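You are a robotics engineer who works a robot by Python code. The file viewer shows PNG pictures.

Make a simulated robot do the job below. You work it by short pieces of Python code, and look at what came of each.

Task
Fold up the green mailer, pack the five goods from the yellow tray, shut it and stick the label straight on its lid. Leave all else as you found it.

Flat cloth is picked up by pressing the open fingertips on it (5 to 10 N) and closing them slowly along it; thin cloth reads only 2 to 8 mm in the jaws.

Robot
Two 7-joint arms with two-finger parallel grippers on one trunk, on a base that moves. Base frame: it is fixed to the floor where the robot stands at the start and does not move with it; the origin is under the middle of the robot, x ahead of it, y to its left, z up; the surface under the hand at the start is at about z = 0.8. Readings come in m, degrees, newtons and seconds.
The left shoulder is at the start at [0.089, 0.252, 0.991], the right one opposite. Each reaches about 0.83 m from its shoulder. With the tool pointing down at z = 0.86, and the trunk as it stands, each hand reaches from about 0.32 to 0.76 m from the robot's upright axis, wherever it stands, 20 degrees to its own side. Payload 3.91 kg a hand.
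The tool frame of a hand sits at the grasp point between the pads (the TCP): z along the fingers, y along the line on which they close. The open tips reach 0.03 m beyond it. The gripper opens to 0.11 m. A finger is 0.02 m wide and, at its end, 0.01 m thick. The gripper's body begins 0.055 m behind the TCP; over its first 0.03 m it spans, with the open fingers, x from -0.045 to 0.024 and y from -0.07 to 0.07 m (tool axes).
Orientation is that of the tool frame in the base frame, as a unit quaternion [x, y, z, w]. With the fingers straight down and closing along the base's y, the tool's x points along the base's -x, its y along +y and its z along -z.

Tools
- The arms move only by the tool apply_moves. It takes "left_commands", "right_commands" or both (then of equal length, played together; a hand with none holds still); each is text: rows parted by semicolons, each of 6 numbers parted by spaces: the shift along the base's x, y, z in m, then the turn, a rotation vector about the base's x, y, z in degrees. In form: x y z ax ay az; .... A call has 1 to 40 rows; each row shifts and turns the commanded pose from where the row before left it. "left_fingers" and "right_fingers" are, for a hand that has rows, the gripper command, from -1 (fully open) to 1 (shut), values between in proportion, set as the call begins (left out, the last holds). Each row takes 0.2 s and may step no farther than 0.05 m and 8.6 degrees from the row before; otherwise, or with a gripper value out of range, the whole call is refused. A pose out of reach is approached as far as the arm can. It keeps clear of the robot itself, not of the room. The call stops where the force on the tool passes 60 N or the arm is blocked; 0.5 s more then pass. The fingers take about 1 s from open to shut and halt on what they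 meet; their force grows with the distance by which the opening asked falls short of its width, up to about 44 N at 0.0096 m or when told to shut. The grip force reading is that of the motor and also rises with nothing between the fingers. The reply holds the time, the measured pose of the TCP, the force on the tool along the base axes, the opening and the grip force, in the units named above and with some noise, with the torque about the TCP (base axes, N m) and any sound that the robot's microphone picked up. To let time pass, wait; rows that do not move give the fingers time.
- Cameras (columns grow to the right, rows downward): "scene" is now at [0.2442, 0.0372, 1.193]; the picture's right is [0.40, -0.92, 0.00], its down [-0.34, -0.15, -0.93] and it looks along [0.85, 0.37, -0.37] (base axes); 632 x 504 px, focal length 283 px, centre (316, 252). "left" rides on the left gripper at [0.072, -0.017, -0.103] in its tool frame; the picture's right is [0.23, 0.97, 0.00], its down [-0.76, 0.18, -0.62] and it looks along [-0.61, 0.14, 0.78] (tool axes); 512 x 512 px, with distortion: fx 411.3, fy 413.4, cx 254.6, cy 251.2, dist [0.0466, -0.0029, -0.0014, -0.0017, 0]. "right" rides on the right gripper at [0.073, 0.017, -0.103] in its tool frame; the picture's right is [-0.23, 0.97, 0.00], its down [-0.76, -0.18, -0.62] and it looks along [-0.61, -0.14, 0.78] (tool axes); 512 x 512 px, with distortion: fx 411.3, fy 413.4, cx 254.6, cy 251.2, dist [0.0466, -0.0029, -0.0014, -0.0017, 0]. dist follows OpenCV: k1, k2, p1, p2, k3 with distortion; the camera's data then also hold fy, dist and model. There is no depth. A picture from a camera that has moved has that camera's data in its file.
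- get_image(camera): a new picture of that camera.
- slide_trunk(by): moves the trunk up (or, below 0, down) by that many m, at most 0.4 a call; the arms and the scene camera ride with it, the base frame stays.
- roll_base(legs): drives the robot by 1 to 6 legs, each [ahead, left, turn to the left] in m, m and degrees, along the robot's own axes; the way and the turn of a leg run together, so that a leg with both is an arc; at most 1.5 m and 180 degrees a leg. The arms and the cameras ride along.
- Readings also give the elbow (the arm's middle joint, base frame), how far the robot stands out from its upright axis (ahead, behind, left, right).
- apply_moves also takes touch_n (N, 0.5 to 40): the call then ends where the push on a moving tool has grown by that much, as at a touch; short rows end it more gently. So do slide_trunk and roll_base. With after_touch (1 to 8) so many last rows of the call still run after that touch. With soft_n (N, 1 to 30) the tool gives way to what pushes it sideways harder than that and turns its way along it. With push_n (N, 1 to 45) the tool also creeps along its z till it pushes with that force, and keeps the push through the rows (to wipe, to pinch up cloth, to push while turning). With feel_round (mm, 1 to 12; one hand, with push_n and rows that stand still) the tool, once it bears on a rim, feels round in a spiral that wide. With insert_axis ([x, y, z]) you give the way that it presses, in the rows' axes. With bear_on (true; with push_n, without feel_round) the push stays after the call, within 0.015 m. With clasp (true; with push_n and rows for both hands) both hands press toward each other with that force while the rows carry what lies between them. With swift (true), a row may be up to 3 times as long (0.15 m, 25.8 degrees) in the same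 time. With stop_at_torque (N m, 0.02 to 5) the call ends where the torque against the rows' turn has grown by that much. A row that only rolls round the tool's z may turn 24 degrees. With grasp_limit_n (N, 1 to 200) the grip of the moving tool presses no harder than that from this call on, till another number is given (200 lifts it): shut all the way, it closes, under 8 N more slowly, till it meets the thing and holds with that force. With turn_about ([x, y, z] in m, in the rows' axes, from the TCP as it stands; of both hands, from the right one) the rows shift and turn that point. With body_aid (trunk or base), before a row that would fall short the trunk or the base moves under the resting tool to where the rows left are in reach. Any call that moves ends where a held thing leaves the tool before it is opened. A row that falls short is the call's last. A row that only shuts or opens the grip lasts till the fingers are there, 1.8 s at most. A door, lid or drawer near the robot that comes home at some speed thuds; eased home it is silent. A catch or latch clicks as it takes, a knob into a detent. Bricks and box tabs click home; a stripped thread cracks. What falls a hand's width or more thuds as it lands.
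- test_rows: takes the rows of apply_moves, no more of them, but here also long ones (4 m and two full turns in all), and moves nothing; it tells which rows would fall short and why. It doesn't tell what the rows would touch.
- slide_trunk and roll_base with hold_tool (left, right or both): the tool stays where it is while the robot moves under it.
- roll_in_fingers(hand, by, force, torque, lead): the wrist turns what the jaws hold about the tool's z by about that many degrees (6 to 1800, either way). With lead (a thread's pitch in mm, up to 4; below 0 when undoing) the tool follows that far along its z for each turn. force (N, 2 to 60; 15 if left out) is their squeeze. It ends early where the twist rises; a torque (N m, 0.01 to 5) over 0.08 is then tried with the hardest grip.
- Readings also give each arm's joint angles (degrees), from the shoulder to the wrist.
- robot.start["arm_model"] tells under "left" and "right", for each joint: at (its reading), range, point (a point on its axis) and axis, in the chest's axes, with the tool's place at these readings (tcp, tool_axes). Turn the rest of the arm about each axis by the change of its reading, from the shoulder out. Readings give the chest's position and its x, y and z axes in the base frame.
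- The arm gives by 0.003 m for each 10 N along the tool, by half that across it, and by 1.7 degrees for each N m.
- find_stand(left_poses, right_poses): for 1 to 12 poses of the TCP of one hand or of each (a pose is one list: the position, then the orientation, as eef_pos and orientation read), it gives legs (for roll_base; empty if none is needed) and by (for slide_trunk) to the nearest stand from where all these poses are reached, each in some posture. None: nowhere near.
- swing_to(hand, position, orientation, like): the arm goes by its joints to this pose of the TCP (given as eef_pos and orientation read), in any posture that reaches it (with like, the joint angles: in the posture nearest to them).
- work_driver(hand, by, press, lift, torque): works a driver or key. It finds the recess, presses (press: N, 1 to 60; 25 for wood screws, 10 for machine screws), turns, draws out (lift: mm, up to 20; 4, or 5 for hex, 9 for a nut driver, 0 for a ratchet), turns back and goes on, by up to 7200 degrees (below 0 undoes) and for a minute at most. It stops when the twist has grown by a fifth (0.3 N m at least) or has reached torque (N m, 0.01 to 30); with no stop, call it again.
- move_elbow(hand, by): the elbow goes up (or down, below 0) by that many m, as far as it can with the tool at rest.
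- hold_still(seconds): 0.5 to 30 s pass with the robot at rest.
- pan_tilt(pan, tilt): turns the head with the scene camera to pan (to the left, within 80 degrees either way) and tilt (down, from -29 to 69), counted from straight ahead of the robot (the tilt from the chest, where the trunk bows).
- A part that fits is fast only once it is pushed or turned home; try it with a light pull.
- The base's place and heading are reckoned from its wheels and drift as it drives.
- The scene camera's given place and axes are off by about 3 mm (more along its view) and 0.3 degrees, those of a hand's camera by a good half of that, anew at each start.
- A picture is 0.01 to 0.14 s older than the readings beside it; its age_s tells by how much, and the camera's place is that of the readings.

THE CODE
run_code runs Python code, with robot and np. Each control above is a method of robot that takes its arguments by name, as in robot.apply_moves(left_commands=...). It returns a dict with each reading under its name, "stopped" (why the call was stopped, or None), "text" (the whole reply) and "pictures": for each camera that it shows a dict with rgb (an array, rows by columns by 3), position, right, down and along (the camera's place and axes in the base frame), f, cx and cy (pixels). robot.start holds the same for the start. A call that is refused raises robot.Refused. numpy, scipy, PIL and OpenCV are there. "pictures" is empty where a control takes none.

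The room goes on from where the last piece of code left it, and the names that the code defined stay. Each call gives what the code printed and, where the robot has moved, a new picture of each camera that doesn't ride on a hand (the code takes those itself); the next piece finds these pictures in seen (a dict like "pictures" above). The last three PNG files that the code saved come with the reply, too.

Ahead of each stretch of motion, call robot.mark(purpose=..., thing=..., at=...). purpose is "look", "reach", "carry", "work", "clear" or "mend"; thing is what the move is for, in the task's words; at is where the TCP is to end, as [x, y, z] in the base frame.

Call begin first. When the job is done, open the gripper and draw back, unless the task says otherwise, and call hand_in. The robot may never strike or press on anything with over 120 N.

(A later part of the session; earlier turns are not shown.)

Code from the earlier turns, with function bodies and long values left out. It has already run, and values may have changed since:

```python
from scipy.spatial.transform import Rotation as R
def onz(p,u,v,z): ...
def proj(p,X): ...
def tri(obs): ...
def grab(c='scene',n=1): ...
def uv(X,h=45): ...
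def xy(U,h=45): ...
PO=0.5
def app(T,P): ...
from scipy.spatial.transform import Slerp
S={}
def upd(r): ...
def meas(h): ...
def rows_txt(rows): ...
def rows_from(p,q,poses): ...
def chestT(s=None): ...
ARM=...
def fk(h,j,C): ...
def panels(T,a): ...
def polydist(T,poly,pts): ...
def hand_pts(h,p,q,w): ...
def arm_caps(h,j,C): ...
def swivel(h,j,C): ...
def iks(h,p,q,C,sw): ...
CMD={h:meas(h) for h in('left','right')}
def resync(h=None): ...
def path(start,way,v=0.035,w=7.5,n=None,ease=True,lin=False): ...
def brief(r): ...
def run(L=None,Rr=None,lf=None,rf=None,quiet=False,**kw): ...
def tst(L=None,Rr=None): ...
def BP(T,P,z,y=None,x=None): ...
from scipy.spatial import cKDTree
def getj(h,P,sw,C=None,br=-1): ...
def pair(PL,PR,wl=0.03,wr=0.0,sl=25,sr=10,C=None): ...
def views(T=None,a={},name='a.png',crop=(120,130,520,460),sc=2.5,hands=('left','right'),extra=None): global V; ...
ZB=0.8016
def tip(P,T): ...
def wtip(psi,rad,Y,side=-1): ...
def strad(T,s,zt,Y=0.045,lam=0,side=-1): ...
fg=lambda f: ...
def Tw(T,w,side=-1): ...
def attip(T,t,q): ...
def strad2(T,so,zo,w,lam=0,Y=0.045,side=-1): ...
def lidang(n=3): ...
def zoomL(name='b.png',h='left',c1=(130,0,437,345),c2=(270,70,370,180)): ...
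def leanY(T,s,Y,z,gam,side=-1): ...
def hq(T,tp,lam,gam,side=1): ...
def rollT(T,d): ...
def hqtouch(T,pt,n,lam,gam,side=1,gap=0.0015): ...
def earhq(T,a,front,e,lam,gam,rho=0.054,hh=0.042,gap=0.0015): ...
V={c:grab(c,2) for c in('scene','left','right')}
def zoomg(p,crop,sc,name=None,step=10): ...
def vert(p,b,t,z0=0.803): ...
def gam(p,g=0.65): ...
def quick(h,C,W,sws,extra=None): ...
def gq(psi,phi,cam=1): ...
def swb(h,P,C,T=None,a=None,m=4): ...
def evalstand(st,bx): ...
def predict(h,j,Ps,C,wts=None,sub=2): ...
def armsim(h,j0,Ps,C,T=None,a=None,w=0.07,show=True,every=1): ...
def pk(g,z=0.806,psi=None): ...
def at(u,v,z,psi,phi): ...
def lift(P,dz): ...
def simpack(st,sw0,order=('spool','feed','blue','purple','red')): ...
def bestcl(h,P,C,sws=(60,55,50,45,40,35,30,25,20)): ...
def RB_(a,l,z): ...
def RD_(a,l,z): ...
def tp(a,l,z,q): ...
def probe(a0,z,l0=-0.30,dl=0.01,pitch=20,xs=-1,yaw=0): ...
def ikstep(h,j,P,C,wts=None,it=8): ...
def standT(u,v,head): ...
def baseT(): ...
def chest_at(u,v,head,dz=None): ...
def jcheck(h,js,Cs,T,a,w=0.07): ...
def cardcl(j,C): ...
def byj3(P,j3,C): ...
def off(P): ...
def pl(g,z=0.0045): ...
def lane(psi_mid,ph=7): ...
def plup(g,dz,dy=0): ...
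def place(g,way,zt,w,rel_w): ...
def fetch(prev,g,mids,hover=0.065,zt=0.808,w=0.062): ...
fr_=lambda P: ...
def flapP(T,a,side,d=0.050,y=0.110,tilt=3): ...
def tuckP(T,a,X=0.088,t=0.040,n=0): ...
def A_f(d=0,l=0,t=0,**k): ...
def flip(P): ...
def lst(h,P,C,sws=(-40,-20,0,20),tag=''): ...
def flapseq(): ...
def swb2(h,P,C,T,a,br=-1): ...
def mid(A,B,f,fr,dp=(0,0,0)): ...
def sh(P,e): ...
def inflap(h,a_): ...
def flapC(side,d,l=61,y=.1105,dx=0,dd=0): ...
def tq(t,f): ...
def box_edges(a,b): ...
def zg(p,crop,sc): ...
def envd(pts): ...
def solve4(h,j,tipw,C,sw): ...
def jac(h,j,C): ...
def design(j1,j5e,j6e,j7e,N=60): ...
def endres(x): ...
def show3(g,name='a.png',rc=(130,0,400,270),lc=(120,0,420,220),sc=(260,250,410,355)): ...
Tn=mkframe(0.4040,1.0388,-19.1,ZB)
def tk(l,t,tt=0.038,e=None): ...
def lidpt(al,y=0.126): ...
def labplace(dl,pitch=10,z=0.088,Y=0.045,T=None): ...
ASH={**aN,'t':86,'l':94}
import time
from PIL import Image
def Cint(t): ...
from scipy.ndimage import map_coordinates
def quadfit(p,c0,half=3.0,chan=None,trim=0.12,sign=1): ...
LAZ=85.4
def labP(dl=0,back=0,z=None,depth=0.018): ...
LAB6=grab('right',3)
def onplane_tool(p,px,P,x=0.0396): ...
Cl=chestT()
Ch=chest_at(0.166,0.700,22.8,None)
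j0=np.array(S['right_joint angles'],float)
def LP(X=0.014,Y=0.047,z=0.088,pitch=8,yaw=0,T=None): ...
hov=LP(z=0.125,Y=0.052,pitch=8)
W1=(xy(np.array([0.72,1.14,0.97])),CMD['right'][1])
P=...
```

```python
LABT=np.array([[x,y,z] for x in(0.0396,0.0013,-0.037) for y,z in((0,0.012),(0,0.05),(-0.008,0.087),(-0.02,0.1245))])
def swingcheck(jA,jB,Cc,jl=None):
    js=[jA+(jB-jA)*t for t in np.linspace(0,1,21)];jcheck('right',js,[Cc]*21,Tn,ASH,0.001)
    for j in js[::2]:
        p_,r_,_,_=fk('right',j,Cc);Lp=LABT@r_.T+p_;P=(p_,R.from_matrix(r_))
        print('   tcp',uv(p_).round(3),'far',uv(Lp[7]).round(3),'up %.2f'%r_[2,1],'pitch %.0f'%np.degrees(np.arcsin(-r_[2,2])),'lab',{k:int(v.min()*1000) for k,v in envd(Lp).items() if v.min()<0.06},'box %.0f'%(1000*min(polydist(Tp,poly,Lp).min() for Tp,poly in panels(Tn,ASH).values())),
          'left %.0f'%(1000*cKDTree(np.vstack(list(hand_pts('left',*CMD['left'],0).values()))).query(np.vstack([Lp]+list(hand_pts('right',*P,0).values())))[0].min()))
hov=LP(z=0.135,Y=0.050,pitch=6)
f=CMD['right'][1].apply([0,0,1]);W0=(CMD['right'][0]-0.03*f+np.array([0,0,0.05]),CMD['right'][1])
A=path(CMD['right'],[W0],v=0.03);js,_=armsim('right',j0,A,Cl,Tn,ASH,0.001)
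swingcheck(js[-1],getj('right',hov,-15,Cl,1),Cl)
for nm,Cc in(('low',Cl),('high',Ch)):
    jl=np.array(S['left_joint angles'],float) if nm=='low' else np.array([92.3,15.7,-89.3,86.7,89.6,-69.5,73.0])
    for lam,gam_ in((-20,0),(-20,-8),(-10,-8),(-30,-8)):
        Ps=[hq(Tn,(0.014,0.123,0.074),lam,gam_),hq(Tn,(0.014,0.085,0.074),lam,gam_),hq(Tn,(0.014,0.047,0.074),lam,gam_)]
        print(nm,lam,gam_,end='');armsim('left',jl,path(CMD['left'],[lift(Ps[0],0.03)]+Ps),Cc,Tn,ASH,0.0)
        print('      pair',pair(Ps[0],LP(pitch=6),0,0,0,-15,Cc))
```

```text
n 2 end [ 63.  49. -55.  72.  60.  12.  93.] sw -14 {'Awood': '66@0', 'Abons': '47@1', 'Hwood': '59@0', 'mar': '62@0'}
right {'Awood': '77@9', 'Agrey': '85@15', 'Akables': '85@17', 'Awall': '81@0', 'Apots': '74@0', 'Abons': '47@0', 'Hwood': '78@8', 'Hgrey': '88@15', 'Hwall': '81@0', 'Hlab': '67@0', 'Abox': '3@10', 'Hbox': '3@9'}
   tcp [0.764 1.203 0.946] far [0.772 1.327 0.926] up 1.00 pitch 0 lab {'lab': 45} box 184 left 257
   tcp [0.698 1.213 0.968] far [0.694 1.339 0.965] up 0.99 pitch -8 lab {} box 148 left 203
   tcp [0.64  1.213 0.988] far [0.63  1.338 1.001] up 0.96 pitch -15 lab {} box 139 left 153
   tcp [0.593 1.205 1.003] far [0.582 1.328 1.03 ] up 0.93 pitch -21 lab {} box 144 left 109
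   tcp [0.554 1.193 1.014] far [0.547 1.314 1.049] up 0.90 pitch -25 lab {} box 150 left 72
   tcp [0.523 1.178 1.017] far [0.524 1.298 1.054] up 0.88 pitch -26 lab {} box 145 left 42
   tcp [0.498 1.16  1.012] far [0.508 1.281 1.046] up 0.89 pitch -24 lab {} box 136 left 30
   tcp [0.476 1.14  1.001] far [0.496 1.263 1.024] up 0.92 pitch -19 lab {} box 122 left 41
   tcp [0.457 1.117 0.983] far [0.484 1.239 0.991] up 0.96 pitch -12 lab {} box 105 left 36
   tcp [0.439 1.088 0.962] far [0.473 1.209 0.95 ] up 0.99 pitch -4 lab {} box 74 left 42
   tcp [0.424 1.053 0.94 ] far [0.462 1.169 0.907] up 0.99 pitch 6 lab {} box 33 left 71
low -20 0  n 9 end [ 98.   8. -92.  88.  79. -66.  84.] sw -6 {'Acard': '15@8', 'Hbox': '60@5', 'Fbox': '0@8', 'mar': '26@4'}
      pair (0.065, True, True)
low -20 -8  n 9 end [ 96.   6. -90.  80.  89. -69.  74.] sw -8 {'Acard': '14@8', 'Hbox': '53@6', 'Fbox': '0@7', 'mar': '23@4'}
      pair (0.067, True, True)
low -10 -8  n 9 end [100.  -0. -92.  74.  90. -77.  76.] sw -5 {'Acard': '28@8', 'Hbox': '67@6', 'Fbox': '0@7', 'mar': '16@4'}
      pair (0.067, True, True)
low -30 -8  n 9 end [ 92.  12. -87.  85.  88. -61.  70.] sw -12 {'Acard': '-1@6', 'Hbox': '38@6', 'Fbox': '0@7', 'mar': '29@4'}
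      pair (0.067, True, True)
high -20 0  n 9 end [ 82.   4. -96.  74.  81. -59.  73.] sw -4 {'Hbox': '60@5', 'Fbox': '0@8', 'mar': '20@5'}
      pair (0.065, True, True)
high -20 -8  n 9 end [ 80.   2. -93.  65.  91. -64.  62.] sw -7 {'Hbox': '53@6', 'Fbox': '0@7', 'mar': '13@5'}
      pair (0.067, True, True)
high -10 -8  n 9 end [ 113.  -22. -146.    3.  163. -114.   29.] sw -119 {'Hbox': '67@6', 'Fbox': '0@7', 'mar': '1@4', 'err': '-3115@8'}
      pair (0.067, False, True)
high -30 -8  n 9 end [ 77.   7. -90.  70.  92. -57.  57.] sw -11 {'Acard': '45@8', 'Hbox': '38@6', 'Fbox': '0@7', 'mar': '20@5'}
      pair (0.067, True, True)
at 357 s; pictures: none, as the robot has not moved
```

```python
Ch=np.eye(4);Ch[:3,:3]=R.from_matrix(np.array([[0.9121, 0.3814, -0.1506], [-0.3858, 0.9226, -0.0001], [0.1389, 0.0582, 0.9886]]).T).as_matrix();Ch[:3,3]=[0.6002,0.3772,1.2574]
for W0 in ((xy(np.array([0.745,1.16,0.96])),CMD['right'][1]),):
    A=path(CMD['right'],[W0],v=0.03);js,_=armsim('right',j0,A,Cl,Tn,ASH,0.001);j=js[-1]
    for t in np.linspace(0,1,9)[1:]:
        Cc=np.eye(4);Cc[:3,:3]=Slerp([0,1],R.from_matrix([Cl[:3,:3],Ch[:3,:3]]))(t).as_matrix();Cc[:3,3]=Cl[:3,3]*(1-t)+Ch[:3,3]*t
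        j=ikstep('right',j,lift(W0,0.06*t),Cc)
    print(j.round(0),swivel('right',j,Ch))
    for z,sw in((0.135,-15),(0.15,-25)):
        swingcheck(j,getj('right',LP(z=z,Y=0.050,pitch=6),sw,Ch,1),Ch)
    A=path(lift(W0,0.06),[LP(X=0.13,Y=0.05,z=0.19,pitch=6,yaw=3),LP(z=0.135,Y=0.05,pitch=6)],v=0.04)+path(LP(z=0.135,Y=0.05,pitch=6),[LP(pitch=6),LP(Y=0.018,pitch=6)],v=0.02)
    js,_=armsim('right',j,A,Ch,Tn,ASH,0.001)
    for jj in js[::2]: print('    ',jj.round(0),'%.0f'%swivel('right',jj,Ch))
```

```text
n 6 end [ 47.  50. -34.  87.  68.   4.  77.] sw -24 {'Awood': '48@0', 'Apots': '54@5', 'Abons': '37@5', 'Hwood': '41@0', 'mar': '57@0'}
[ 49.  50. -52.  76.  65.  10.  87.] -15.37993544532772
right {'Abons': '76@0', 'Hwood': '85@20', 'Hgrey': '88@20', 'Abox': '42@11', 'Hbox': '21@18'}
   tcp [0.745 1.16  1.02 ] far [0.754 1.284 1.   ] up 1.00 pitch -0 lab {} box 201 left 232
   tcp [0.69  1.169 1.027] far [0.69  1.295 1.02 ] up 0.99 pitch -6 lab {} box 177 left 190
   tcp [0.642 1.171 1.033] far [0.637 1.297 1.037] up 0.98 pitch -11 lab {} box 168 left 153
   tcp [0.6   1.168 1.036] far [0.595 1.294 1.05 ] up 0.96 pitch -15 lab {} box 168 left 120
   tcp [0.564 1.162 1.036] far [0.562 1.286 1.055] up 0.95 pitch -18 lab {} box 166 left 90
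   tcp [0.534 1.152 1.03 ] far [0.537 1.276 1.052] up 0.94 pitch -19 lab {} box 155 left 66
   tcp [0.507 1.14  1.02 ] far [0.518 1.264 1.038] up 0.94 pitch -17 lab {} box 144 left 54
   tcp [0.484 1.124 1.005] far [0.502 1.249 1.015] up 0.96 pitch -14 lab {} box 128 left 56
   tcp [0.462 1.105 0.986] far [0.488 1.229 0.984] up 0.98 pitch -8 lab {} box 108 left 39
   tcp [0.442 1.082 0.963] far [0.475 1.203 0.947] up 1.00 pitch -2 lab {} box 71 left 44
   tcp [0.424 1.053 0.94 ] far [0.462 1.169 0.907] up 0.99 pitch 6 lab {} box 33 left 71
right {'Abons': '76@0', 'Abox': '47@11', 'Hbox': '34@18'}
   tcp [0.745 1.16  1.02 ] far [0.754 1.284 1.   ] up 1.00 pitch -0 lab {} box 201 left 232
   tcp [0.693 1.167 1.026] far [0.694 1.293 1.018] up 1.00 pitch -6 lab {} box 176 left 193
   tcp [0.647 1.167 1.031] far [0.643 1.293 1.035] up 0.98 pitch -11 lab {} box 166 left 157
   tcp [0.606 1.163 1.035] far [0.603 1.288 1.048] up 0.97 pitch -15 lab {} box 165 left 126
   tcp [0.572 1.155 1.035] far [0.572 1.28  1.054] up 0.95 pitch -18 lab {} box 165 left 95
   tcp [0.542 1.145 1.032] far [0.549 1.27  1.052] up 0.94 pitch -18 lab {} box 158 left 72
   tcp [0.516 1.133 1.024] far [0.53  1.257 1.042] up 0.95 pitch -17 lab {} box 149 left 60
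   tcp [0.492 1.118 1.011] far [0.514 1.242 1.022] up 0.96 pitch -14 lab {} box 136 left 60
   tcp [0.469 1.1   0.995] far [0.499 1.223 0.994] up 0.98 pitch -9 lab {} box 119 left 44
   tcp [0.447 1.079 0.976] far [0.481 1.199 0.96 ] up 1.00 pitch -2 lab {} box 84 left 38
   tcp [0.424 1.053 0.955] far [0.462 1.169 0.922] up 0.99 pitch 6 lab {} box 48 left 57
  n 18 end [-17. -18.  -9. 110.   1.  -3.  69.] sw -128 {'Agrey': '51@5', 'Akables': '32@5', 'Hwood': '37@15', 'Hgrey': '38@17', 'Hkables': '57@17', 'Hbox': '35@13', 'Fbox': '4@16', 'mar': '1@11'}
     [ 35.  45. -30.  84.  70.  -0.  70.] -31
     [ 13.  20.   2. 107.  42. -25.  70.] -67
     [  3.   8.   5. 120.  28. -31.  73.] -80
     [ -5.  -2.   3. 127.  19. -31.  71.] -92
     [-11. -12.  -3. 126.  11. -25.  68.] -108
     [-12. -21.  -8. 117.   3. -15.  64.] -125
     [-12. -21.  -9. 113.  -1. -10.  68.] -127
     [-12. -19.  -8. 107.   0.  -5.  69.] -126
     [-15. -19.  -9. 109.   0.  -3.  69.] -127
at 357 s; pictures: none, as the robot has not moved
```

```python
W0=(xy(np.array([0.742,1.18,0.955])),CMD['right'][1])
f=CMD['right'][1].apply([0,0,1])
A=path(CMD['right'],[(CMD['right'][0]-0.015*f+np.array([0,0,0.028]),CMD['right'][1]),W0],v=0.028);js,_=armsim('right',j0,A,Cl,Tn,ASH,0.001)
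hov=LP(z=0.15,Y=0.050,pitch=6)
robot.mark(purpose='carry',thing='label',at=[float(x) for x in hov[0]])
r=run(None,A)
if not r['stopped']:
    r=upd(robot.slide_trunk(by=0.06,hold_tool='left'));brief(r);resync('right')
    LAB7=grab('right',3);Image.fromarray(LAB7['rgb']).resize((1024,1024),Image.LANCZOS).save('r.png')
    jH=getj('right',hov,-25,chestT(),1);print(jH.round(0))
    swingcheck(np.array(S['right_joint angles'],float),jH,chestT())
```

```text
n 6 end [ 51.  48. -38.  83.  65.   4.  80.] sw -24 {'Awood': '50@0', 'Apots': '58@5', 'Abons': '45@4', 'Hwood': '43@0', 'mar': '55@0'}
t=359.1 stopped=None
 l [0.3695 1.1208 1.028 ] dcmd [ 1.1  0.9 -1.8] 0.3deg F(uv) [ 0.2  0.2 -0.8] T(uv) [ 0.01 -0.02  0.05] w 0.0000 ff 33.8 | j [108.  18. -84.  97.  91. -76.  82.] sw -6 card 0.061
 r [0.745  1.1812 0.9535] dcmd [ 3.   1.2 -1.5] 0.2deg F(uv) [ 0.  -0.3  0. ] T(uv) [ 0.01 -0.04 -0.01] w 0.0000 ff 39.0 | j [ 51.  48. -38.  82.  64.   5.  80.] sw -24 bons 0.045
 EXTRA: right joints allow a turn about the tool's z of: [100.0, -360.0] chest z 1.197
t=360.7 stopped=None
 l [0.3699 1.1206 1.0274] dcmd [ 1.6  0.6 -2.4] 0.2deg F(uv) [ 0.2  0.1 -0.5] T(uv) [-0.04 -0.02 -0.02] w 0.0000 ff 34.5 | j [ 92.  16. -90.  86.  90. -69.  73.] sw -3 card 0.103
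 r [0.7421 1.1799 1.0116] dcmd [ 0.1 -0.1 56.6] 0.3deg F(uv) [-0.4 -0.6 -0.1] T(uv) [ 0.01 -0.03  0.01] w 0.0000 ff 39.4 | j [ 51.  46. -53.  71.  58.  11.  93.] sw -18 bons 0.084 chest z 1.258
[ 46.  35. -88. 117. 134.  80.   4.]
right {'Abons': '84@0', 'Abox': '41@11', 'Hbox': '35@18'}
   tcp [0.743 1.18  1.011] far [0.752 1.304 0.992] up 1.00 pitch -0 lab {} box 197 left 226
   tcp [0.688 1.185 1.021] far [0.688 1.311 1.014] up 0.99 pitch -6 lab {} box 173 left 186
   tcp [0.64  1.184 1.029] far [0.635 1.309 1.035] up 0.98 pitch -12 lab {} box 165 left 151
   tcp [0.599 1.177 1.035] far [0.593 1.302 1.051] up 0.96 pitch -16 lab {} box 167 left 118
   tcp [0.565 1.167 1.038] far [0.562 1.291 1.061] up 0.94 pitch -20 lab {} box 169 left 86
   tcp [0.536 1.155 1.036] far [0.54  1.278 1.061] up 0.93 pitch -21 lab {} box 163 left 63
   tcp [0.511 1.141 1.028] far [0.523 1.264 1.051] up 0.94 pitch -19 lab {} box 154 left 52
   tcp [0.489 1.124 1.016] far [0.51  1.247 1.031] up 0.95 pitch -16 lab {} box 140 left 55
   tcp [0.467 1.105 0.998] far [0.496 1.227 1.001] up 0.98 pitch -10 lab {} box 122 left 42
   tcp [0.446 1.081 0.978] far [0.481 1.202 0.964] up 1.00 pitch -3 lab {} box 88 left 36
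   tcp [0.424 1.053 0.955] far [0.462 1.169 0.922] up 0.99 pitch 6 lab {} box 48 left 57
at 361 s; pictures: scene, r.png
```

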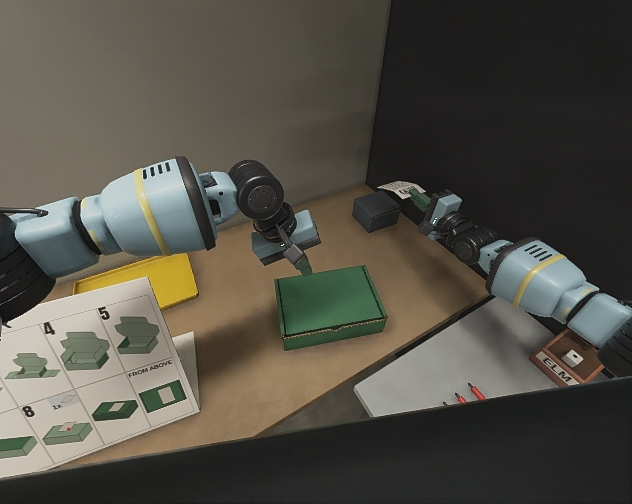

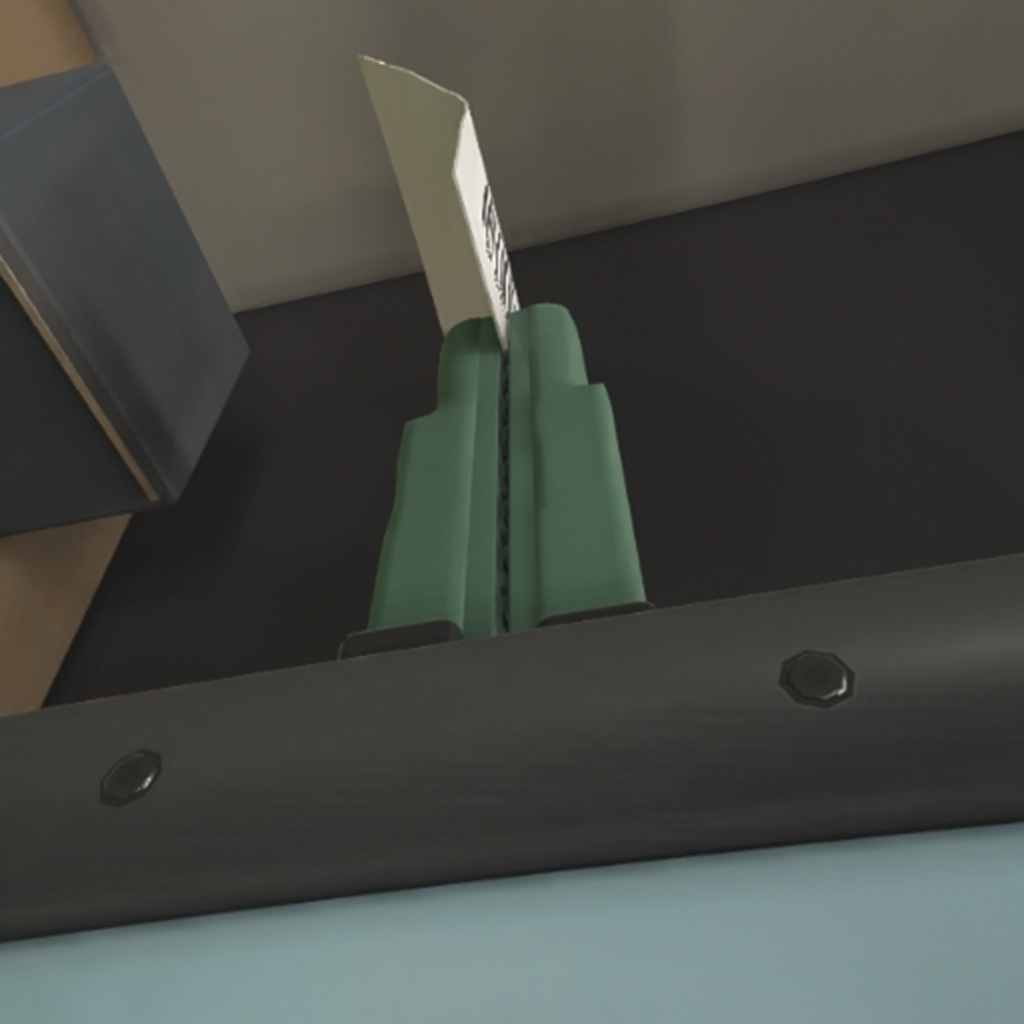

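```python
P=meas('right')
sh7=[onplane_tool(LAB7,px,P) for px in((226,86.5),(233.5,51),(207,35.5),(179.5,28))];print(np.round(sh7,4))
hov=LP(z=0.15,Y=0.052,pitch=4);jH=getj('right',hov,-22,chestT(),1)
LABT=np.array([[x,y,z] for x in(0.0396,0.0013,-0.037) for y,z in[(s[1],s[2]) for s in sh7]])
swingcheck(np.array(S['right_joint angles'],float),jH,chestT())
```

```text
[[ 0.0396  0.0008  0.0096]
 [ 0.0396  0.0014  0.0459]
 [ 0.0396 -0.0111  0.0825]
 [ 0.0396 -0.0277  0.1165]]
right {'Abons': '84@0', 'Abox': '38@11', 'Hbox': '32@19'}
   tcp [0.743 1.18  1.011] far [0.751 1.296 0.984] up 1.00 pitch -0 lab {} box 197 left 226
   tcp [0.688 1.186 1.021] far [0.687 1.304 1.006] up 0.99 pitch -6 lab {} box 173 left 186
   tcp [0.639 1.185 1.029] far [0.633 1.304 1.026] up 0.98 pitch -12 lab {} box 165 left 151
   tcp [0.597 1.179 1.035] far [0.59  1.298 1.042] up 0.96 pitch -17 lab {} box 167 left 117
   tcp [0.562 1.169 1.037] far [0.558 1.288 1.051] up 0.94 pitch -20 lab {} box 168 left 84
   tcp [0.533 1.157 1.035] far [0.534 1.275 1.052] up 0.93 pitch -21 lab {} box 163 left 62
   tcp [0.508 1.142 1.028] far [0.517 1.261 1.042] up 0.93 pitch -20 lab {} box 154 left 51
   tcp [0.486 1.126 1.015] far [0.503 1.244 1.023] up 0.95 pitch -17 lab {} box 140 left 54
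   tcp [0.465 1.106 0.998] far [0.49  1.223 0.994] up 0.97 pitch -11 lab {} box 122 left 39
   tcp [0.445 1.083 0.977] far [0.476 1.197 0.958] up 0.99 pitch -4 lab {} box 82 left 34
   tcp [0.424 1.055 0.954] far [0.461 1.163 0.918] up 1.00 pitch 4 lab {} box 44 left 55
at 361 s; pictures: none, as the robot has not moved
```

```python
robot.mark(purpose='carry',thing='label',at=[float(x) for x in hov[0]])
r=upd(robot.swing_to(hand='right',position=[float(x) for x in hov[0]],orientation=[float(x) for x in hov[1].as_quat()],like=[float(x) for x in jH]))
CMD['right']=hov;brief(r)
views(Tn,ASH,'a.png',crop=(220,200,470,420),sc=4)
Image.fromarray(V['left']['rgb']).resize((1024,1024),Image.LANCZOS).save('l.png')
```

```text
Traceback (most recent call last):
  File "code275", line 2, in <module>
    r=upd(robot.swing_to(hand='right',position=[float(x) for x in hov[0]],orientation=[float(x) for x in hov[1].as_quat()],like=[float(x) for x in jH]))
          ~~~~~~~~~~~~~~^^^^^^^^^^^^^^^^^^^^^^^^^^^^^^^^^^^^^^^^^^^^^^^^^^^^^^^^^^^^^^^^^^^^^^^^^^^^^^^^^^^^^^^^^^^^^^^^^^^^^^^^^^^^^^^^^^^^^^^^^^^^^^^
Refused: it found no way there; nothing moved
at 361 s; pictures: scene
```

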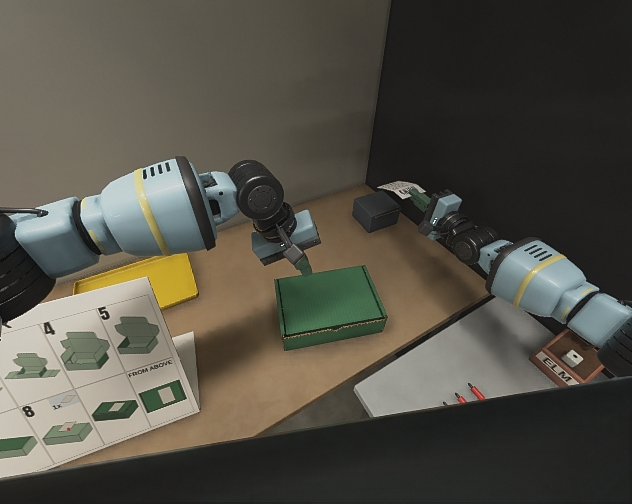

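```python
def PL(P): return [float(x) for x in P[0]]+[float(x) for x in P[1].as_quat()]
for nm,P in(('hov',hov),('place',LP(pitch=6)),('out',LP(Y=0.018,pitch=6)),('hov+5',LP(z=0.2,X=0.08,Y=0.05,pitch=4))):
    print(nm,robot.find_stand(right_poses=[PL(P)])['text'].replace('\n',' '))
A=path(CMD['right'],[LP(X=0.13,Y=0.05,z=0.19,pitch=6,yaw=3),hov],v=0.04)
print(robot.test_rows(right_commands=rows_txt(rows_from(*CMD['right'],A)))['text'])
```

```text
hov legs: [[0.0, 0.075, 0.0]] by: 0.0
place legs: [] by: -0.1
out legs: [] by: -0.1
hov+5 legs: [[-0.075, 0.0, 0.0]] by: 0.0
every row is in reach
at 361 s; pictures: scene
```

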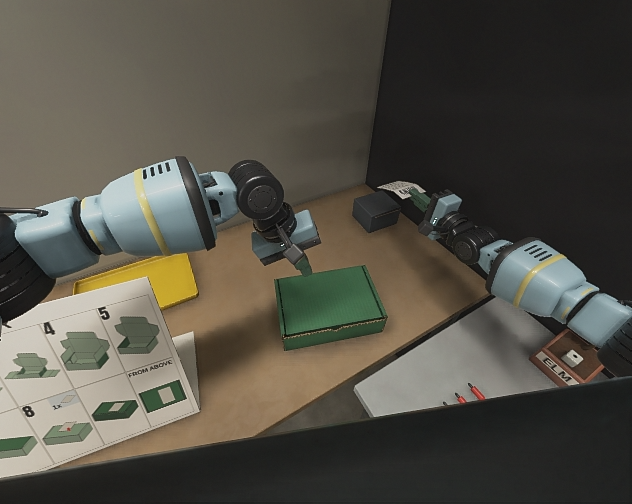

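```python
C=chestT();jc=np.array(S['right_joint angles'],float);cands=[]
for X,z in((0.05,0.16),(0.08,0.17),(0.11,0.18),(0.15,0.19)):
    P=LP(X=X,z=z,Y=0.052,pitch=4);j=getj('right',P,-12,C,1);print(X,z,j.round(0))
    js=[jc+(j-jc)*t for t in np.linspace(0,1,21)];jcheck('right',js,[C]*21,Tn,ASH,0.001)
    lh=cKDTree(np.vstack(list(hand_pts('left',*CMD['left'],0).values())));dm=1
    for jj in js:
        p_,r_,_,_=fk('right',jj,C);dm=min(dm,lh.query(np.vstack([LABT@r_.T+p_]+list(hand_pts('right',p_,R.from_matrix(r_),0).values())))[0].min())
    print('  left',round(dm,3),end='')
    armsim('right',j,path(P,[LP(z=0.125,Y=0.052,pitch=4),LP(pitch=6),LP(Y=0.018,pitch=6)],v=0.02),C,Tn,ASH,0.001)
    cands.append((P,j))
```

```text
0.05 0.16 [ 54.  41. -97. 120. 135.  82.  12.]
right {'Abons': '84@0', 'Abox': '52@11', 'Hbox': '41@19'}
  left 0.056  n 8 end [  47.   33. -101.  110.  129.   85.   16.] sw -19 {'Agrey': '60@5', 'Akables': '52@7', 'Hwood': '37@5', 'Hgrey': '38@7', 'Hkables': '57@7', 'Hbox': '33@2', 'Fbox': '4@6', 'mar': '26@0'}
0.08 0.17 [ 50.  47. -90. 122. 134.  77.  10.]
right {'Abons': '84@0', 'Abox': '63@12', 'Hbox': '51@19'}
  left 0.084  n 10 end [ 42.  34. -95. 110. 126.  82.  13.] sw -25 {'Agrey': '60@7', 'Akables': '52@9', 'Hwood': '37@7', 'Hgrey': '38@9', 'Hkables': '57@9', 'Hbox': '33@4', 'Fbox': '4@8', 'mar': '23@0'}
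0.11 0.18 [ 44.  52. -81. 125. 133.  71.   9.]
right {'Abons': '84@0', 'Abox': '78@12', 'Hbox': '61@19'}
  left 0.103  n 11 end [ 37.  34. -88. 110. 124.  78.  10.] sw -31 {'Agrey': '60@8', 'Akables': '51@10', 'Hwood': '37@8', 'Hgrey': '38@10', 'Hkables': '57@10', 'Hbox': '32@5', 'Fbox': '4@9', 'mar': '20@0'}
0.15 0.19 [ 32.  58. -66. 126. 133.  62.   8.]
right {'Abons': '84@0', 'Hbox': '71@19'}
  left 0.129  n 13 end [ 27.  33. -76. 110. 120.  70.   5.] sw -41 {'Agrey': '60@10', 'Akables': '45@12', 'Hwood': '37@10', 'Hgrey': '38@12', 'Hkables': '57@12', 'Hbox': '32@7', 'Fbox': '4@11', 'mar': '18@0'}
at 361 s; pictures: none, as the robot has not moved
```

```python
for P,j in cands:
    try:
        robot.mark(purpose='carry',thing='label',at=[float(x) for x in LP(pitch=6)[0]])
        r=upd(robot.swing_to(hand='right',position=[float(x) for x in P[0]],orientation=[float(x) for x in P[1].as_quat()],like=[float(x) for x in j]))
        CMD['right']=P;brief(r);print('at',tip(P,Tn).round(3))
        views(Tn,ASH,'a.png',crop=(220,200,470,420),sc=4)
        Image.fromarray(V['left']['rgb']).resize((1024,1024),Image.LANCZOS).save('l.png')
        break
    except robot.Refused as e: print(tip(P,Tn).round(3),e)
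```

```text
[0.05  0.052 0.16 ] it found no way there; nothing moved
[0.08  0.052 0.17 ] it found no way there; nothing moved
[0.11  0.052 0.18 ] it found no way there; nothing moved
[0.15  0.052 0.19 ] it found no way there; nothing moved
at 361 s; pictures: scene
```

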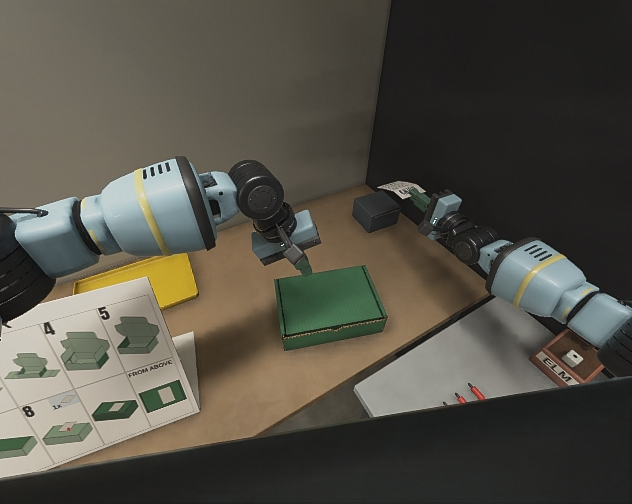

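```python
import itertools
print('now',tip(CMD['right'],Tn).round(3),'yaw',LAZ-(90-19.1),jc)
res=[];t0=time.time()
end=[LP(z=0.135,Y=0.052,pitch=4)]
for (X1,Y1),z1,pit,yaw in itertools.product(((0.15,0.10),(0.15,0.18),(0.20,0.08)),(0.19,),(0,10,20),(5,15,25)):
    A=path(CMD['right'],[LP(X=X1,Y=Y1,z=z1,pitch=pit,yaw=yaw),LP(X=0.06,Y=0.06,z=0.155,pitch=4+(pit-4)*.3,yaw=yaw*.3)]+end,v=0.04)
    A2=path(end[0],[LP(pitch=6),LP(Y=0.018,pitch=6)],v=0.03)
    js=predict('right',jc,A+A2,C,sub=1)
    res.append((swivel('right',js[-1],C),min(j[5] for j in js),X1,Y1,z1,pit,yaw,js[-1].round(0)))
print(time.time()-t0)
for x in sorted(res,key=lambda x:-x[0]): print('%.0f %.0f'%x[:2],x[2:])
```

```text
now [0.266 0.273 0.21 ] yaw 14.5 [ 50.8  46.  -52.9  70.8  57.8  11.1  93. ]
1.0630011558532715
-62 11 (0.2, 0.08, 0.19, 0, 25, array([ 10.,  26., -55., 110., 112.,  54.,  -4.]))
-125 -34 (0.15, 0.18, 0.19, 20, 25, array([-16., -16., -11., 110., -43.,  -4., 114.]))
-125 -35 (0.15, 0.1, 0.19, 20, 25, array([-16., -16., -11., 110., -37.,  -4., 107.]))
-126 -33 (0.2, 0.08, 0.19, 20, 25, array([-16., -17., -11., 110., -32.,  -4., 103.]))
-127 -45 (0.15, 0.18, 0.19, 20, 15, array([-17., -17., -10., 110., -22.,  -3.,  92.]))
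-127 -47 (0.15, 0.1, 0.19, 20, 15, array([-17., -17., -10., 110., -21.,  -3.,  91.]))
-127 -42 (0.2, 0.08, 0.19, 20, 15, array([-17., -17., -10., 110., -20.,  -3.,  90.]))
-127 -53 (0.15, 0.1, 0.19, 20, 5, array([-17., -17., -10., 110., -17.,  -3.,  87.]))
-127 -26 (0.15, 0.18, 0.19, 10, 25, array([-17., -18., -10., 110., -15.,  -3.,  85.]))
-127 -51 (0.2, 0.08, 0.19, 20, 5, array([-17., -18., -10., 110., -14.,  -3.,  84.]))
-127 -51 (0.15, 0.18, 0.19, 20, 5, array([-17., -18., -10., 110., -13.,  -3.,  83.]))
-127 -26 (0.15, 0.1, 0.19, 10, 25, array([-17., -18., -10., 110., -11.,  -3.,  80.]))
-128 -32 (0.15, 0.18, 0.19, 10, 15, array([-17., -18., -10., 110.,  -7.,  -3.,  77.]))
-128 -32 (0.15, 0.1, 0.19, 10, 15, array([-17., -18., -10., 110.,  -6.,  -3.,  75.]))
-128 -25 (0.2, 0.08, 0.19, 10, 25, array([-17., -18., -10., 110.,  -5.,  -3.,  74.]))
-128 -29 (0.2, 0.08, 0.19, 10, 15, array([-17., -18., -10., 110.,  -4.,  -3.,  74.]))
-128 -37 (0.15, 0.1, 0.19, 10, 5, array([-17., -18., -10., 110.,  -2.,  -3.,  72.]))
-128 -35 (0.2, 0.08, 0.19, 10, 5, array([-17., -18., -10., 110.,  -1.,  -3.,  70.]))
-128 -36 (0.15, 0.18, 0.19, 10, 5, array([-17., -18.,  -9., 110.,   1.,  -3.,  69.]))
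-129 -20 (0.15, 0.1, 0.19, 0, 25, array([-17., -19.,  -9., 110.,   7.,  -3.,  62.]))
-129 -19 (0.15, 0.18, 0.19, 0, 25, array([-17., -19.,  -9., 110.,   7.,  -3.,  62.]))
-129 -19 (0.2, 0.08, 0.19, 0, 15, array([-17., -19.,  -9., 110.,   7.,  -3.,  62.]))
-129 -20 (0.15, 0.18, 0.19, 0, 5, array([-17., -19.,  -9., 110.,   7.,  -3.,  62.]))
-129 -19 (0.2, 0.08, 0.19, 0, 5, array([-17., -19.,  -9., 110.,   7.,  -3.,  62.]))
-129 -21 (0.15, 0.1, 0.19, 0, 5, array([-17., -19.,  -9., 110.,   7.,  -3.,  62.]))
-129 -19 (0.15, 0.1, 0.19, 0, 15, array([-17., -19.,  -9., 110.,   7.,  -3.,  62.]))
-129 -20 (0.15, 0.18, 0.19, 0, 15, array([-17., -19.,  -9., 110.,   7.,  -3.,  62.]))
at 361 s; pictures: none, as the robot has not moved
```

```python
e0=fk('right',jc,C)[2][3]
for sw in(0,10,20,30,40):
    js0=getj('right',CMD['right'],sw,C,1);dz=fk('right',js0,C)[2][3][2]-e0[2]
    for yaw,pit in((7,2),(15,0)):
        A=path(CMD['right'],[LP(X=0.15,Y=0.13,z=0.185,pitch=pit,yaw=yaw),LP(X=0.05,Y=0.06,z=0.15,pitch=4,yaw=yaw*.2)]+end,v=0.04)
        A2=path(end[0],[LP(pitch=6),LP(Y=0.018,pitch=6)],v=0.03)
        print(sw,'dz %.3f'%dz,js0.round(0),yaw,end='');js,_=armsim('right',js0,A+A2,C,Tn,ASH,0.001);print('      j6min %.0f j5max %.0f'%(min(j[5] for j in js),max(j[4] for j in js)))
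```

```text
0 dz 0.044 [ 64.  50. -77.  71.  84.  21.  80.] 7  n 16 end [ 35.  34. -86. 110. 123.  77.   9.] sw -32 {'Agrey': '60@13', 'Akables': '50@15', 'Hwood': '37@13', 'Hgrey': '38@15', 'Hkables': '57@15', 'Hbox': '32@8', 'Fbox': '4@14', 'mar': '26@7'}
      j6min 21 j5max 133
0 dz 0.044 [ 64.  50. -77.  71.  84.  21.  80.] 15  n 16 end [ 34.  34. -85. 110. 123.  76.   9.] sw -33 {'Agrey': '60@13', 'Akables': '49@15', 'Hwood': '37@13', 'Hgrey': '38@15', 'Hkables': '57@15', 'Hbox': '31@8', 'Fbox': '4@14', 'mar': '26@7'}
      j6min 21 j5max 130
10 dz 0.069 [ 73.  51. -92.  71.  93.  27.  80.] 7  n 16 end [  47.   33. -100.  110.  128.   85.   15.] sw -20 {'Agrey': '60@13', 'Akables': '52@15', 'Hwood': '37@13', 'Hgrey': '38@15', 'Hkables': '57@15', 'Hbox': '32@8', 'Fbox': '4@14', 'mar': '26@7'}
      j6min 28 j5max 135
10 dz 0.069 [ 73.  51. -92.  71.  93.  27.  80.] 15  n 16 end [ 46.  33. -99. 110. 128.  84.  15.] sw -21 {'Agrey': '60@13', 'Akables': '52@15', 'Hwood': '37@13', 'Hgrey': '38@15', 'Hkables': '57@15', 'Hbox': '31@8', 'Fbox': '4@14', 'mar': '26@7'}
      j6min 28 j5max 133
20 dz 0.093 [  81.   50. -107.   71.   99.   33.   81.] 7  n 16 end [  56.   31. -111.  110.  134.   92.   21.] sw -10 {'Agrey': '60@13', 'Akables': '52@15', 'Hwood': '37@13', 'Hgrey': '38@15', 'Hkables': '57@15', 'Hbox': '32@8', 'Fbox': '4@14', 'mar': '23@15'}
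      j6min 34 j5max 138
20 dz 0.093 [  81.   50. -107.   71.   99.   33.   81.] 15  n 16 end [  55.   31. -110.  110.  133.   91.   20.] sw -11 {'Agrey': '60@13', 'Akables': '52@15', 'Hwood': '37@13', 'Hgrey': '38@15', 'Hkables': '57@15', 'Hbox': '31@8', 'Fbox': '4@14', 'mar': '24@15'}
      j6min 34 j5max 137
30 dz 0.116 [  89.   47. -121.   71.  106.   39.   83.] 7  n 16 end [  64.   28. -121.  110.  139.   97.   27.] sw -0 {'Agrey': '60@13', 'Akables': '52@15', 'Hwood': '37@13', 'Hgrey': '38@15', 'Hkables': '57@15', 'Hbox': '32@8', 'Fbox': '4@14', 'mar': '18@15'}
      j6min 40 j5max 143
30 dz 0.116 [  89.   47. -121.   71.  106.   39.   83.] 15  n 16 end [  63.   28. -119.  110.  138.   96.   26.] sw -2 {'Agrey': '60@13', 'Akables': '52@15', 'Hwood': '37@13', 'Hgrey': '38@15', 'Hkables': '57@15', 'Hbox': '31@8', 'Fbox': '4@14', 'mar': '19@15'}
      j6min 40 j5max 142
40 dz 0.136 [  95.   44. -134.   71.  112.   45.   86.] 7  n 16 end [  70.   24. -129.  110.  145.  102.   33.] sw 8 {'Agrey': '60@13', 'Akables': '52@15', 'Hwood': '37@13', 'Hgrey': '38@15', 'Hkables': '57@15', 'Hbox': '32@8', 'Fbox': '4@14', 'mar': '13@3'}
      j6min 46 j5max 148
40 dz 0.136 [  95.   44. -134.   71.  112.   45.   86.] 15  n 16 end [  69.   25. -127.  110.  144.  101.   32.] sw 7 {'Agrey': '60@13', 'Akables': '52@15', 'Hwood': '37@13', 'Hgrey': '38@15', 'Hkables': '57@15', 'Hbox': '31@8', 'Fbox': '4@14', 'mar': '12@4'}
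      j6min 46 j5max 147
at 361 s; pictures: none, as the robot has not moved
```

```python
hov=LP(X=0.015,z=0.132,Y=0.052,pitch=4)
robot.mark(purpose='carry',thing='label',at=[float(x) for x in LP(pitch=6)[0]])
r=upd(robot.move_elbow(hand='right',by=0.07));brief(r)
jc=np.array(S['right_joint angles'],float);C=chestT()
A=path(CMD['right'],[LP(X=0.15,Y=0.13,z=0.185,pitch=2,yaw=7),LP(X=0.05,Y=0.062,z=0.15,pitch=4,yaw=1.4),hov],v=0.032)
js,w=armsim('right',jc,A,C,Tn,ASH,0.001);tx=tst(None,A);print(tx)
if swivel('right',js[-1],C)>-35 and min(j[5] for j in js)>15 and 'every row' in tx:
    r=run(None,A)
    views(Tn,ASH,'a.png',crop=(220,200,470,420),sc=4)
    Image.fromarray(V['left']['rgb']).resize((1024,1024),Image.LANCZOS).save('l.png')
```

```text
t=362.4 stopped=None
 l [0.3695 1.1206 1.0272] dcmd [ 1.2  0.7 -2.6] 0.2deg F(uv) [-0.   0.3  1.3] T(uv) [-0.02 -0.02  0.01] w 0.0000 ff 33.6 | j [ 93.  16. -90.  86.  90. -69.  73.] sw -2 card 0.104
 r [0.7436 1.1803 1.0125] dcmd [1.5 0.4 0.9] 0.2deg F(uv) [-0.4  0.6 -0.3] T(uv) [0.01 0.02 0.02] w 0.0000 ff 39.2 | j [ 71.  51. -90.  71.  91.  26.  80.] sw 8 wall 0.098 chest z 1.258
  n 14 end [ 50.  34. -95. 113. 132.  82.  11.] sw -19 {'Hbox': '31@10', 'Fbox': '48@13', 'mar': '27@10'}
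every row is in reach
t=365.7 stopped=None
 l [0.3695 1.1208 1.0276] dcmd [ 1.2  0.8 -2.2] 0.2deg F(uv) [-0.4  0.1  0.1] T(uv) [-0.03 -0.    0.03] w 0.0000 ff 33.8 | j [ 93.  16. -90.  86.  90. -69.  73.] sw -2 card 0.104
 r [0.4257 1.0555 0.9392] dcmd [0.4 0.7 3.5] 0.0deg F(uv) [ 0.8 -0.6  0.5] T(uv) [ 0.02  0.04 -0.01] w 0.0000 ff 39.5 | j [ 51.  34. -96. 114. 132.  83.  11.] sw -18 kables 0.092
 EXTRA: right joints allow a turn about the tool's z of: [200.0, -220.0] chest z 1.258
at 366 s; pictures: scene, a.png, l.png
```

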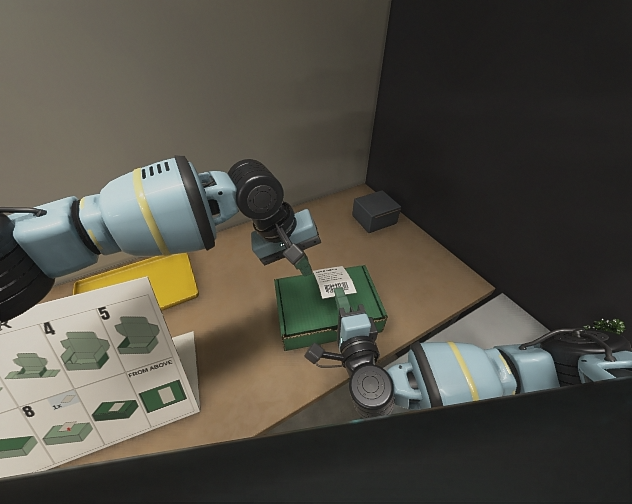

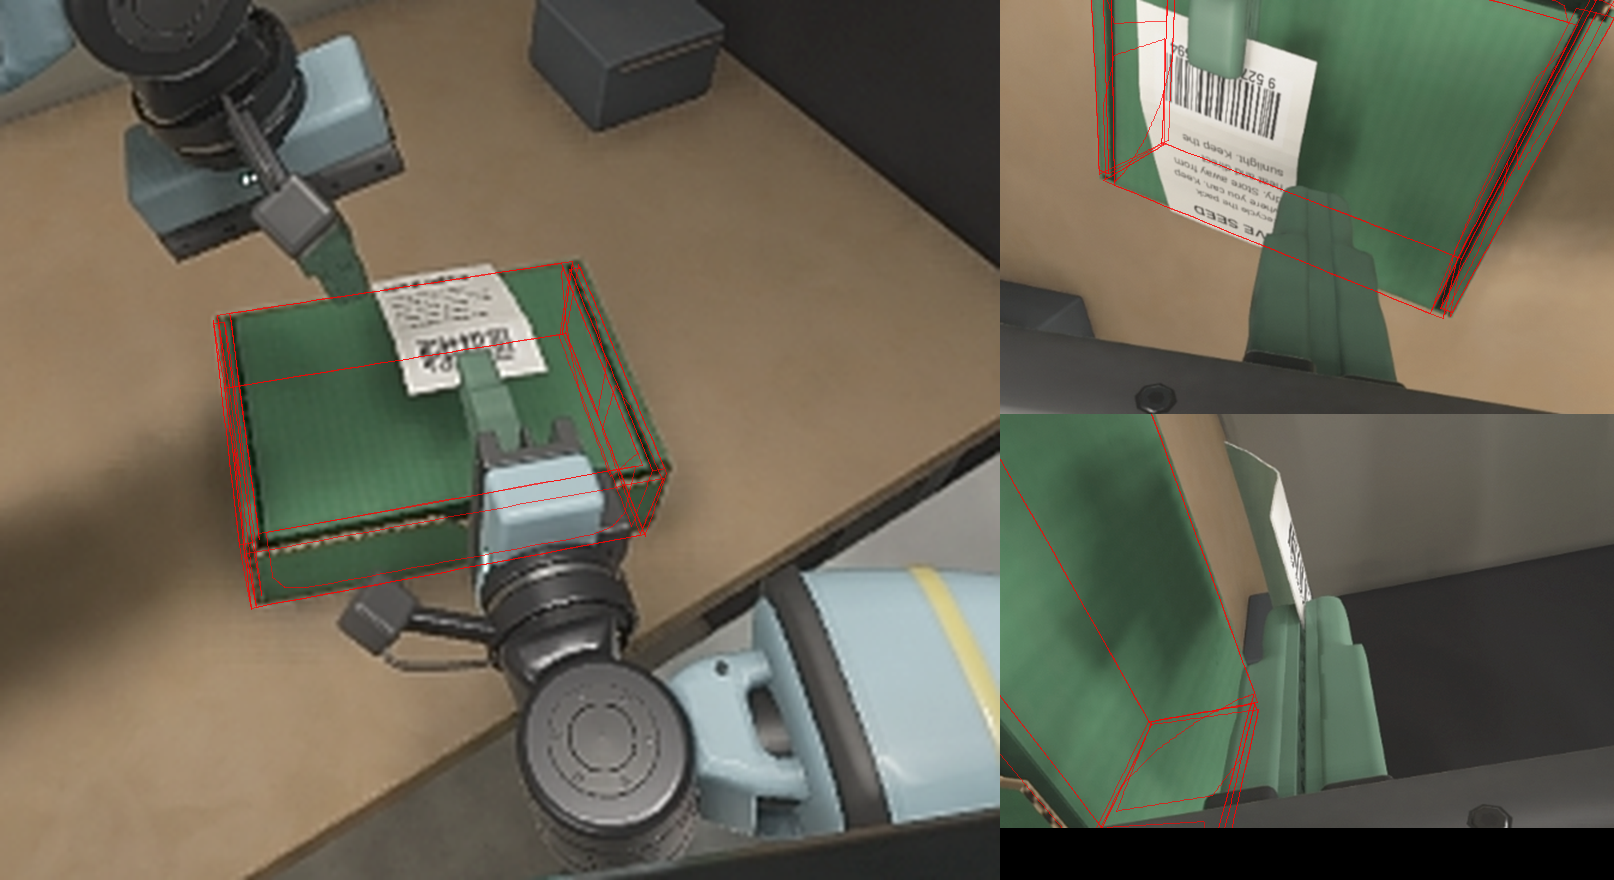

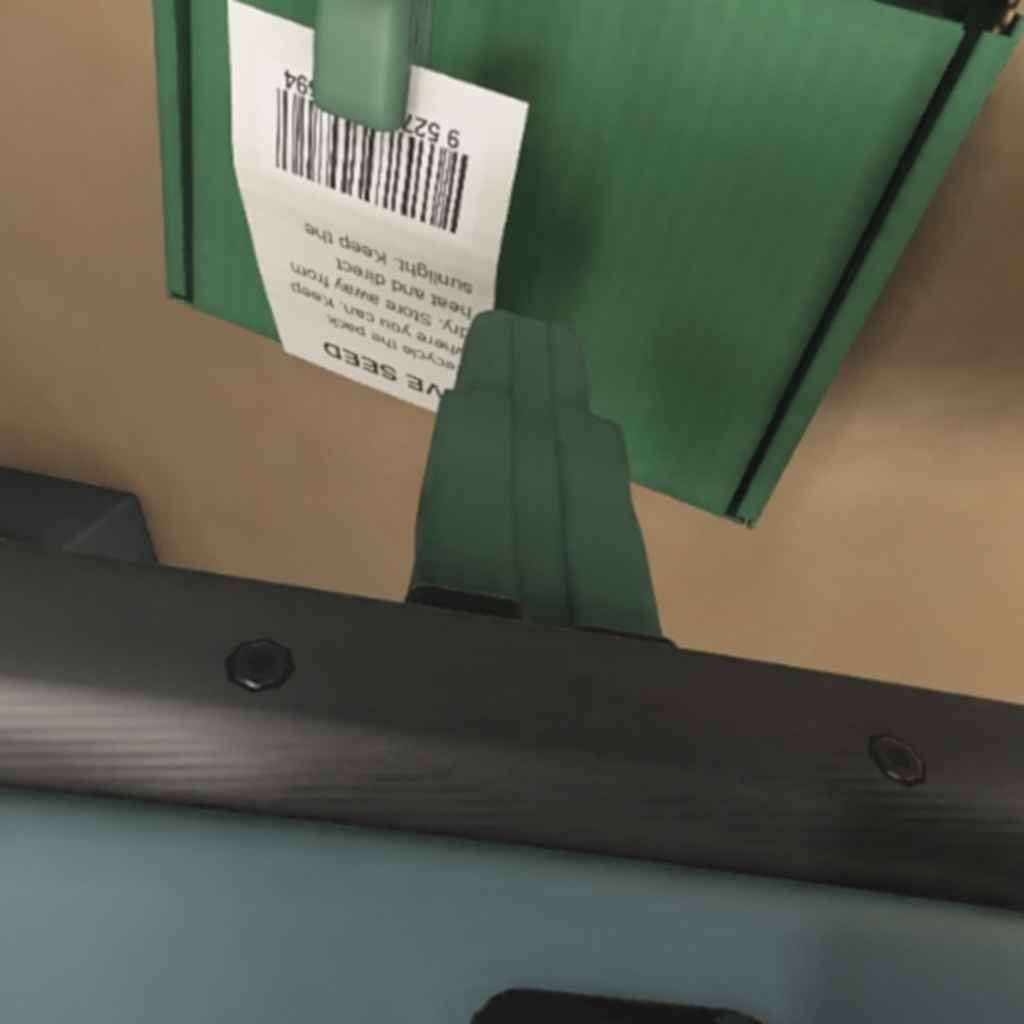

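```python
PLf=grab('left',6);PSc=grab('scene',6);PRt=grab('right',4)
Ti=np.linalg.inv(Tn);toB=lambda X:(np.atleast_2d(X)@Ti[:3,:3].T+Ti[:3,3])
def edgepts(p,a,b,half=2.5,sign=1,n=40,chan=None):
    g=p['rgb'].astype(float).mean(2) if chan is None else chan(p['rgb'].astype(float))
    a=np.array(a,float);b=np.array(b,float);d=(b-a)/np.linalg.norm(b-a);nn=np.array([d[1],-d[0]]);pts=[]
    for t in np.linspace(0,1,n):
        m=a+(b-a)*t;s=np.linspace(-half,half,49);q=m[None]+s[:,None]*nn
        v=map_coordinates(g,[q[:,1]-PO,q[:,0]-PO],order=3,mode='nearest');dv=np.gradient(v);dv=np.abs(dv) if sign==0 else dv*sign;k=dv.argmax()
        w=np.clip(dv-0.5*dv[k],0,None);w[np.abs(s-s[k])>1.5]=0
        if w.sum()>0: pts.append(m+nn*(w@s)/w.sum())
    return np.array(pts)
def lineB(p,pts,z):
    B=np.array([toB(onz(p,*x,ZB+z))[0] for x in pts])[:,:2]
    for _ in range(3):
        mu=B.mean(0);vv=np.linalg.svd(B-mu)[2];e=(B-mu)@vv[1];B=B[np.abs(e)<max(2*e.std(),0.0001)]
    d=vv[0]*np.sign(vv[0][np.abs(vv[0]).argmax()]);return mu.round(4),round(float(np.degrees(np.arctan2(d[1],d[0]))),2),round(e.std()*1000,2)
print(Tn[:3,3],tip(meas('right'),Tn).round(4))
P=meas('right');Lm=toB(np.array([[x,y,z] for x in(0.0396,-0.037) for y,z in((0,0.012),(0,0.05),(-0.012,0.085),(-0.0285,0.1188))])@P[1].as_matrix().T+P[0]);print(Lm.round(4))
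print((proj(PLf,app(Tn,Lm[0]))*2).round(0),[(proj(PLf,app(Tn,x))[0]*2).round(0) for x in Lm])
gr=lambda a:a[...,1]-a[...,0]
print('lid back R',lineB(PLf,edgepts(PLf,(98,153),(136,169),sign=0,chan=gr),0.074))
print('lid back L',lineB(PLf,edgepts(PLf,(320,242.5),(361,258),sign=0,chan=gr),0.074))
pts=np.vstack([edgepts(PLf,(98,153),(136,169),sign=0,chan=gr),edgepts(PLf,(320,242.5),(361,258),sign=0,chan=gr)]);print('lid back',lineB(PLf,pts,0.074))
print('lid right',lineB(PLf,edgepts(PLf,(95,5),(96.5,145),half=2,sign=0),0.074))
print('lid left',lineB(PLf,edgepts(PLf,(480,21),(366,252),half=2,sign=0),0.074))
zf=Lm[0,2]
pts=np.vstack([edgepts(PLf,(118,1.5),(154,13.5),sign=0),edgepts(PLf,(210,33.5),(261,50.5),sign=0)]);print('label front',lineB(PLf,pts,zf))
print('label far',lineB(PLf,edgepts(PLf,(145,176.5),(216,204.5),sign=0),Lm[3,2]))
for nm,px,pxs in(('FL',(264.5,51.5),(220+409/4,200+396/4)),('FR',(114,0),(220+547/4,200+371/4)),('BR',(141.5,175),(220+490/4,200+264/4))):
    X,e=tri([(PLf,*px),(PSc,*pxs)]);print(nm,toB(X).round(4),e)
X,e=tri([(PLf,264.5,51.5),(PRt,226,86.5)]);print('FL l+r',toB(X).round(4),e)
```

```text
[1.0202 0.4489 0.8016] [0.0151 0.0528 0.1355]
[[-0.0245  0.0349  0.1367]
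 [-0.0245  0.0728  0.1341]
 [-0.0245  0.1068  0.1197]
 [-0.0245  0.1394  0.1009]
 [ 0.0521  0.0349  0.1368]
 [ 0.0521  0.0728  0.1341]
 [ 0.0521  0.1069  0.1197]
 [ 0.0521  0.1394  0.1009]]
[[531.  96.]] [array([531.,  96.]), array([498., 257.]), array([489., 354.]), array([489., 418.]), array([224., -15.]), array([230., 155.]), array([257., 262.]), array([285., 336.])]
lid back R (array([0.09  , 0.1608]), 0.73, np.float64(0.08))
lid back L (array([-0.0944,  0.159 ]), 0.38, np.float64(0.07))
lid back (array([-0.0021,  0.1599]), 0.54, np.float64(0.07))
lid right (array([0.1072, 0.1002]), 89.31, np.float64(0.05))
lid left (array([-0.1097,  0.074 ]), 90.71, np.float64(0.06))
label front (array([0.0135, 0.0368]), 0.56, np.float64(0.06))
label far (array([0.0232, 0.1457]), 0.12, np.float64(0.09))
FL [[-0.022   0.0377  0.1327]] [array([-3. ,  0.2]), array([-0.5,  0.4])]
FR [[0.056  0.0396 0.1313]] [array([-2.4,  1.2]), array([-0.3,  0.5])]
BR [[0.0558 0.1492 0.097 ]] [array([-1.2,  1.3]), array([-0.1,  0.5])]
FL l+r [[-0.0246  0.0361  0.1376]] [array([-0.2, -0. ]), array([-0.2, -0.4])]
at 366 s; pictures: none, as the robot has not moved
```

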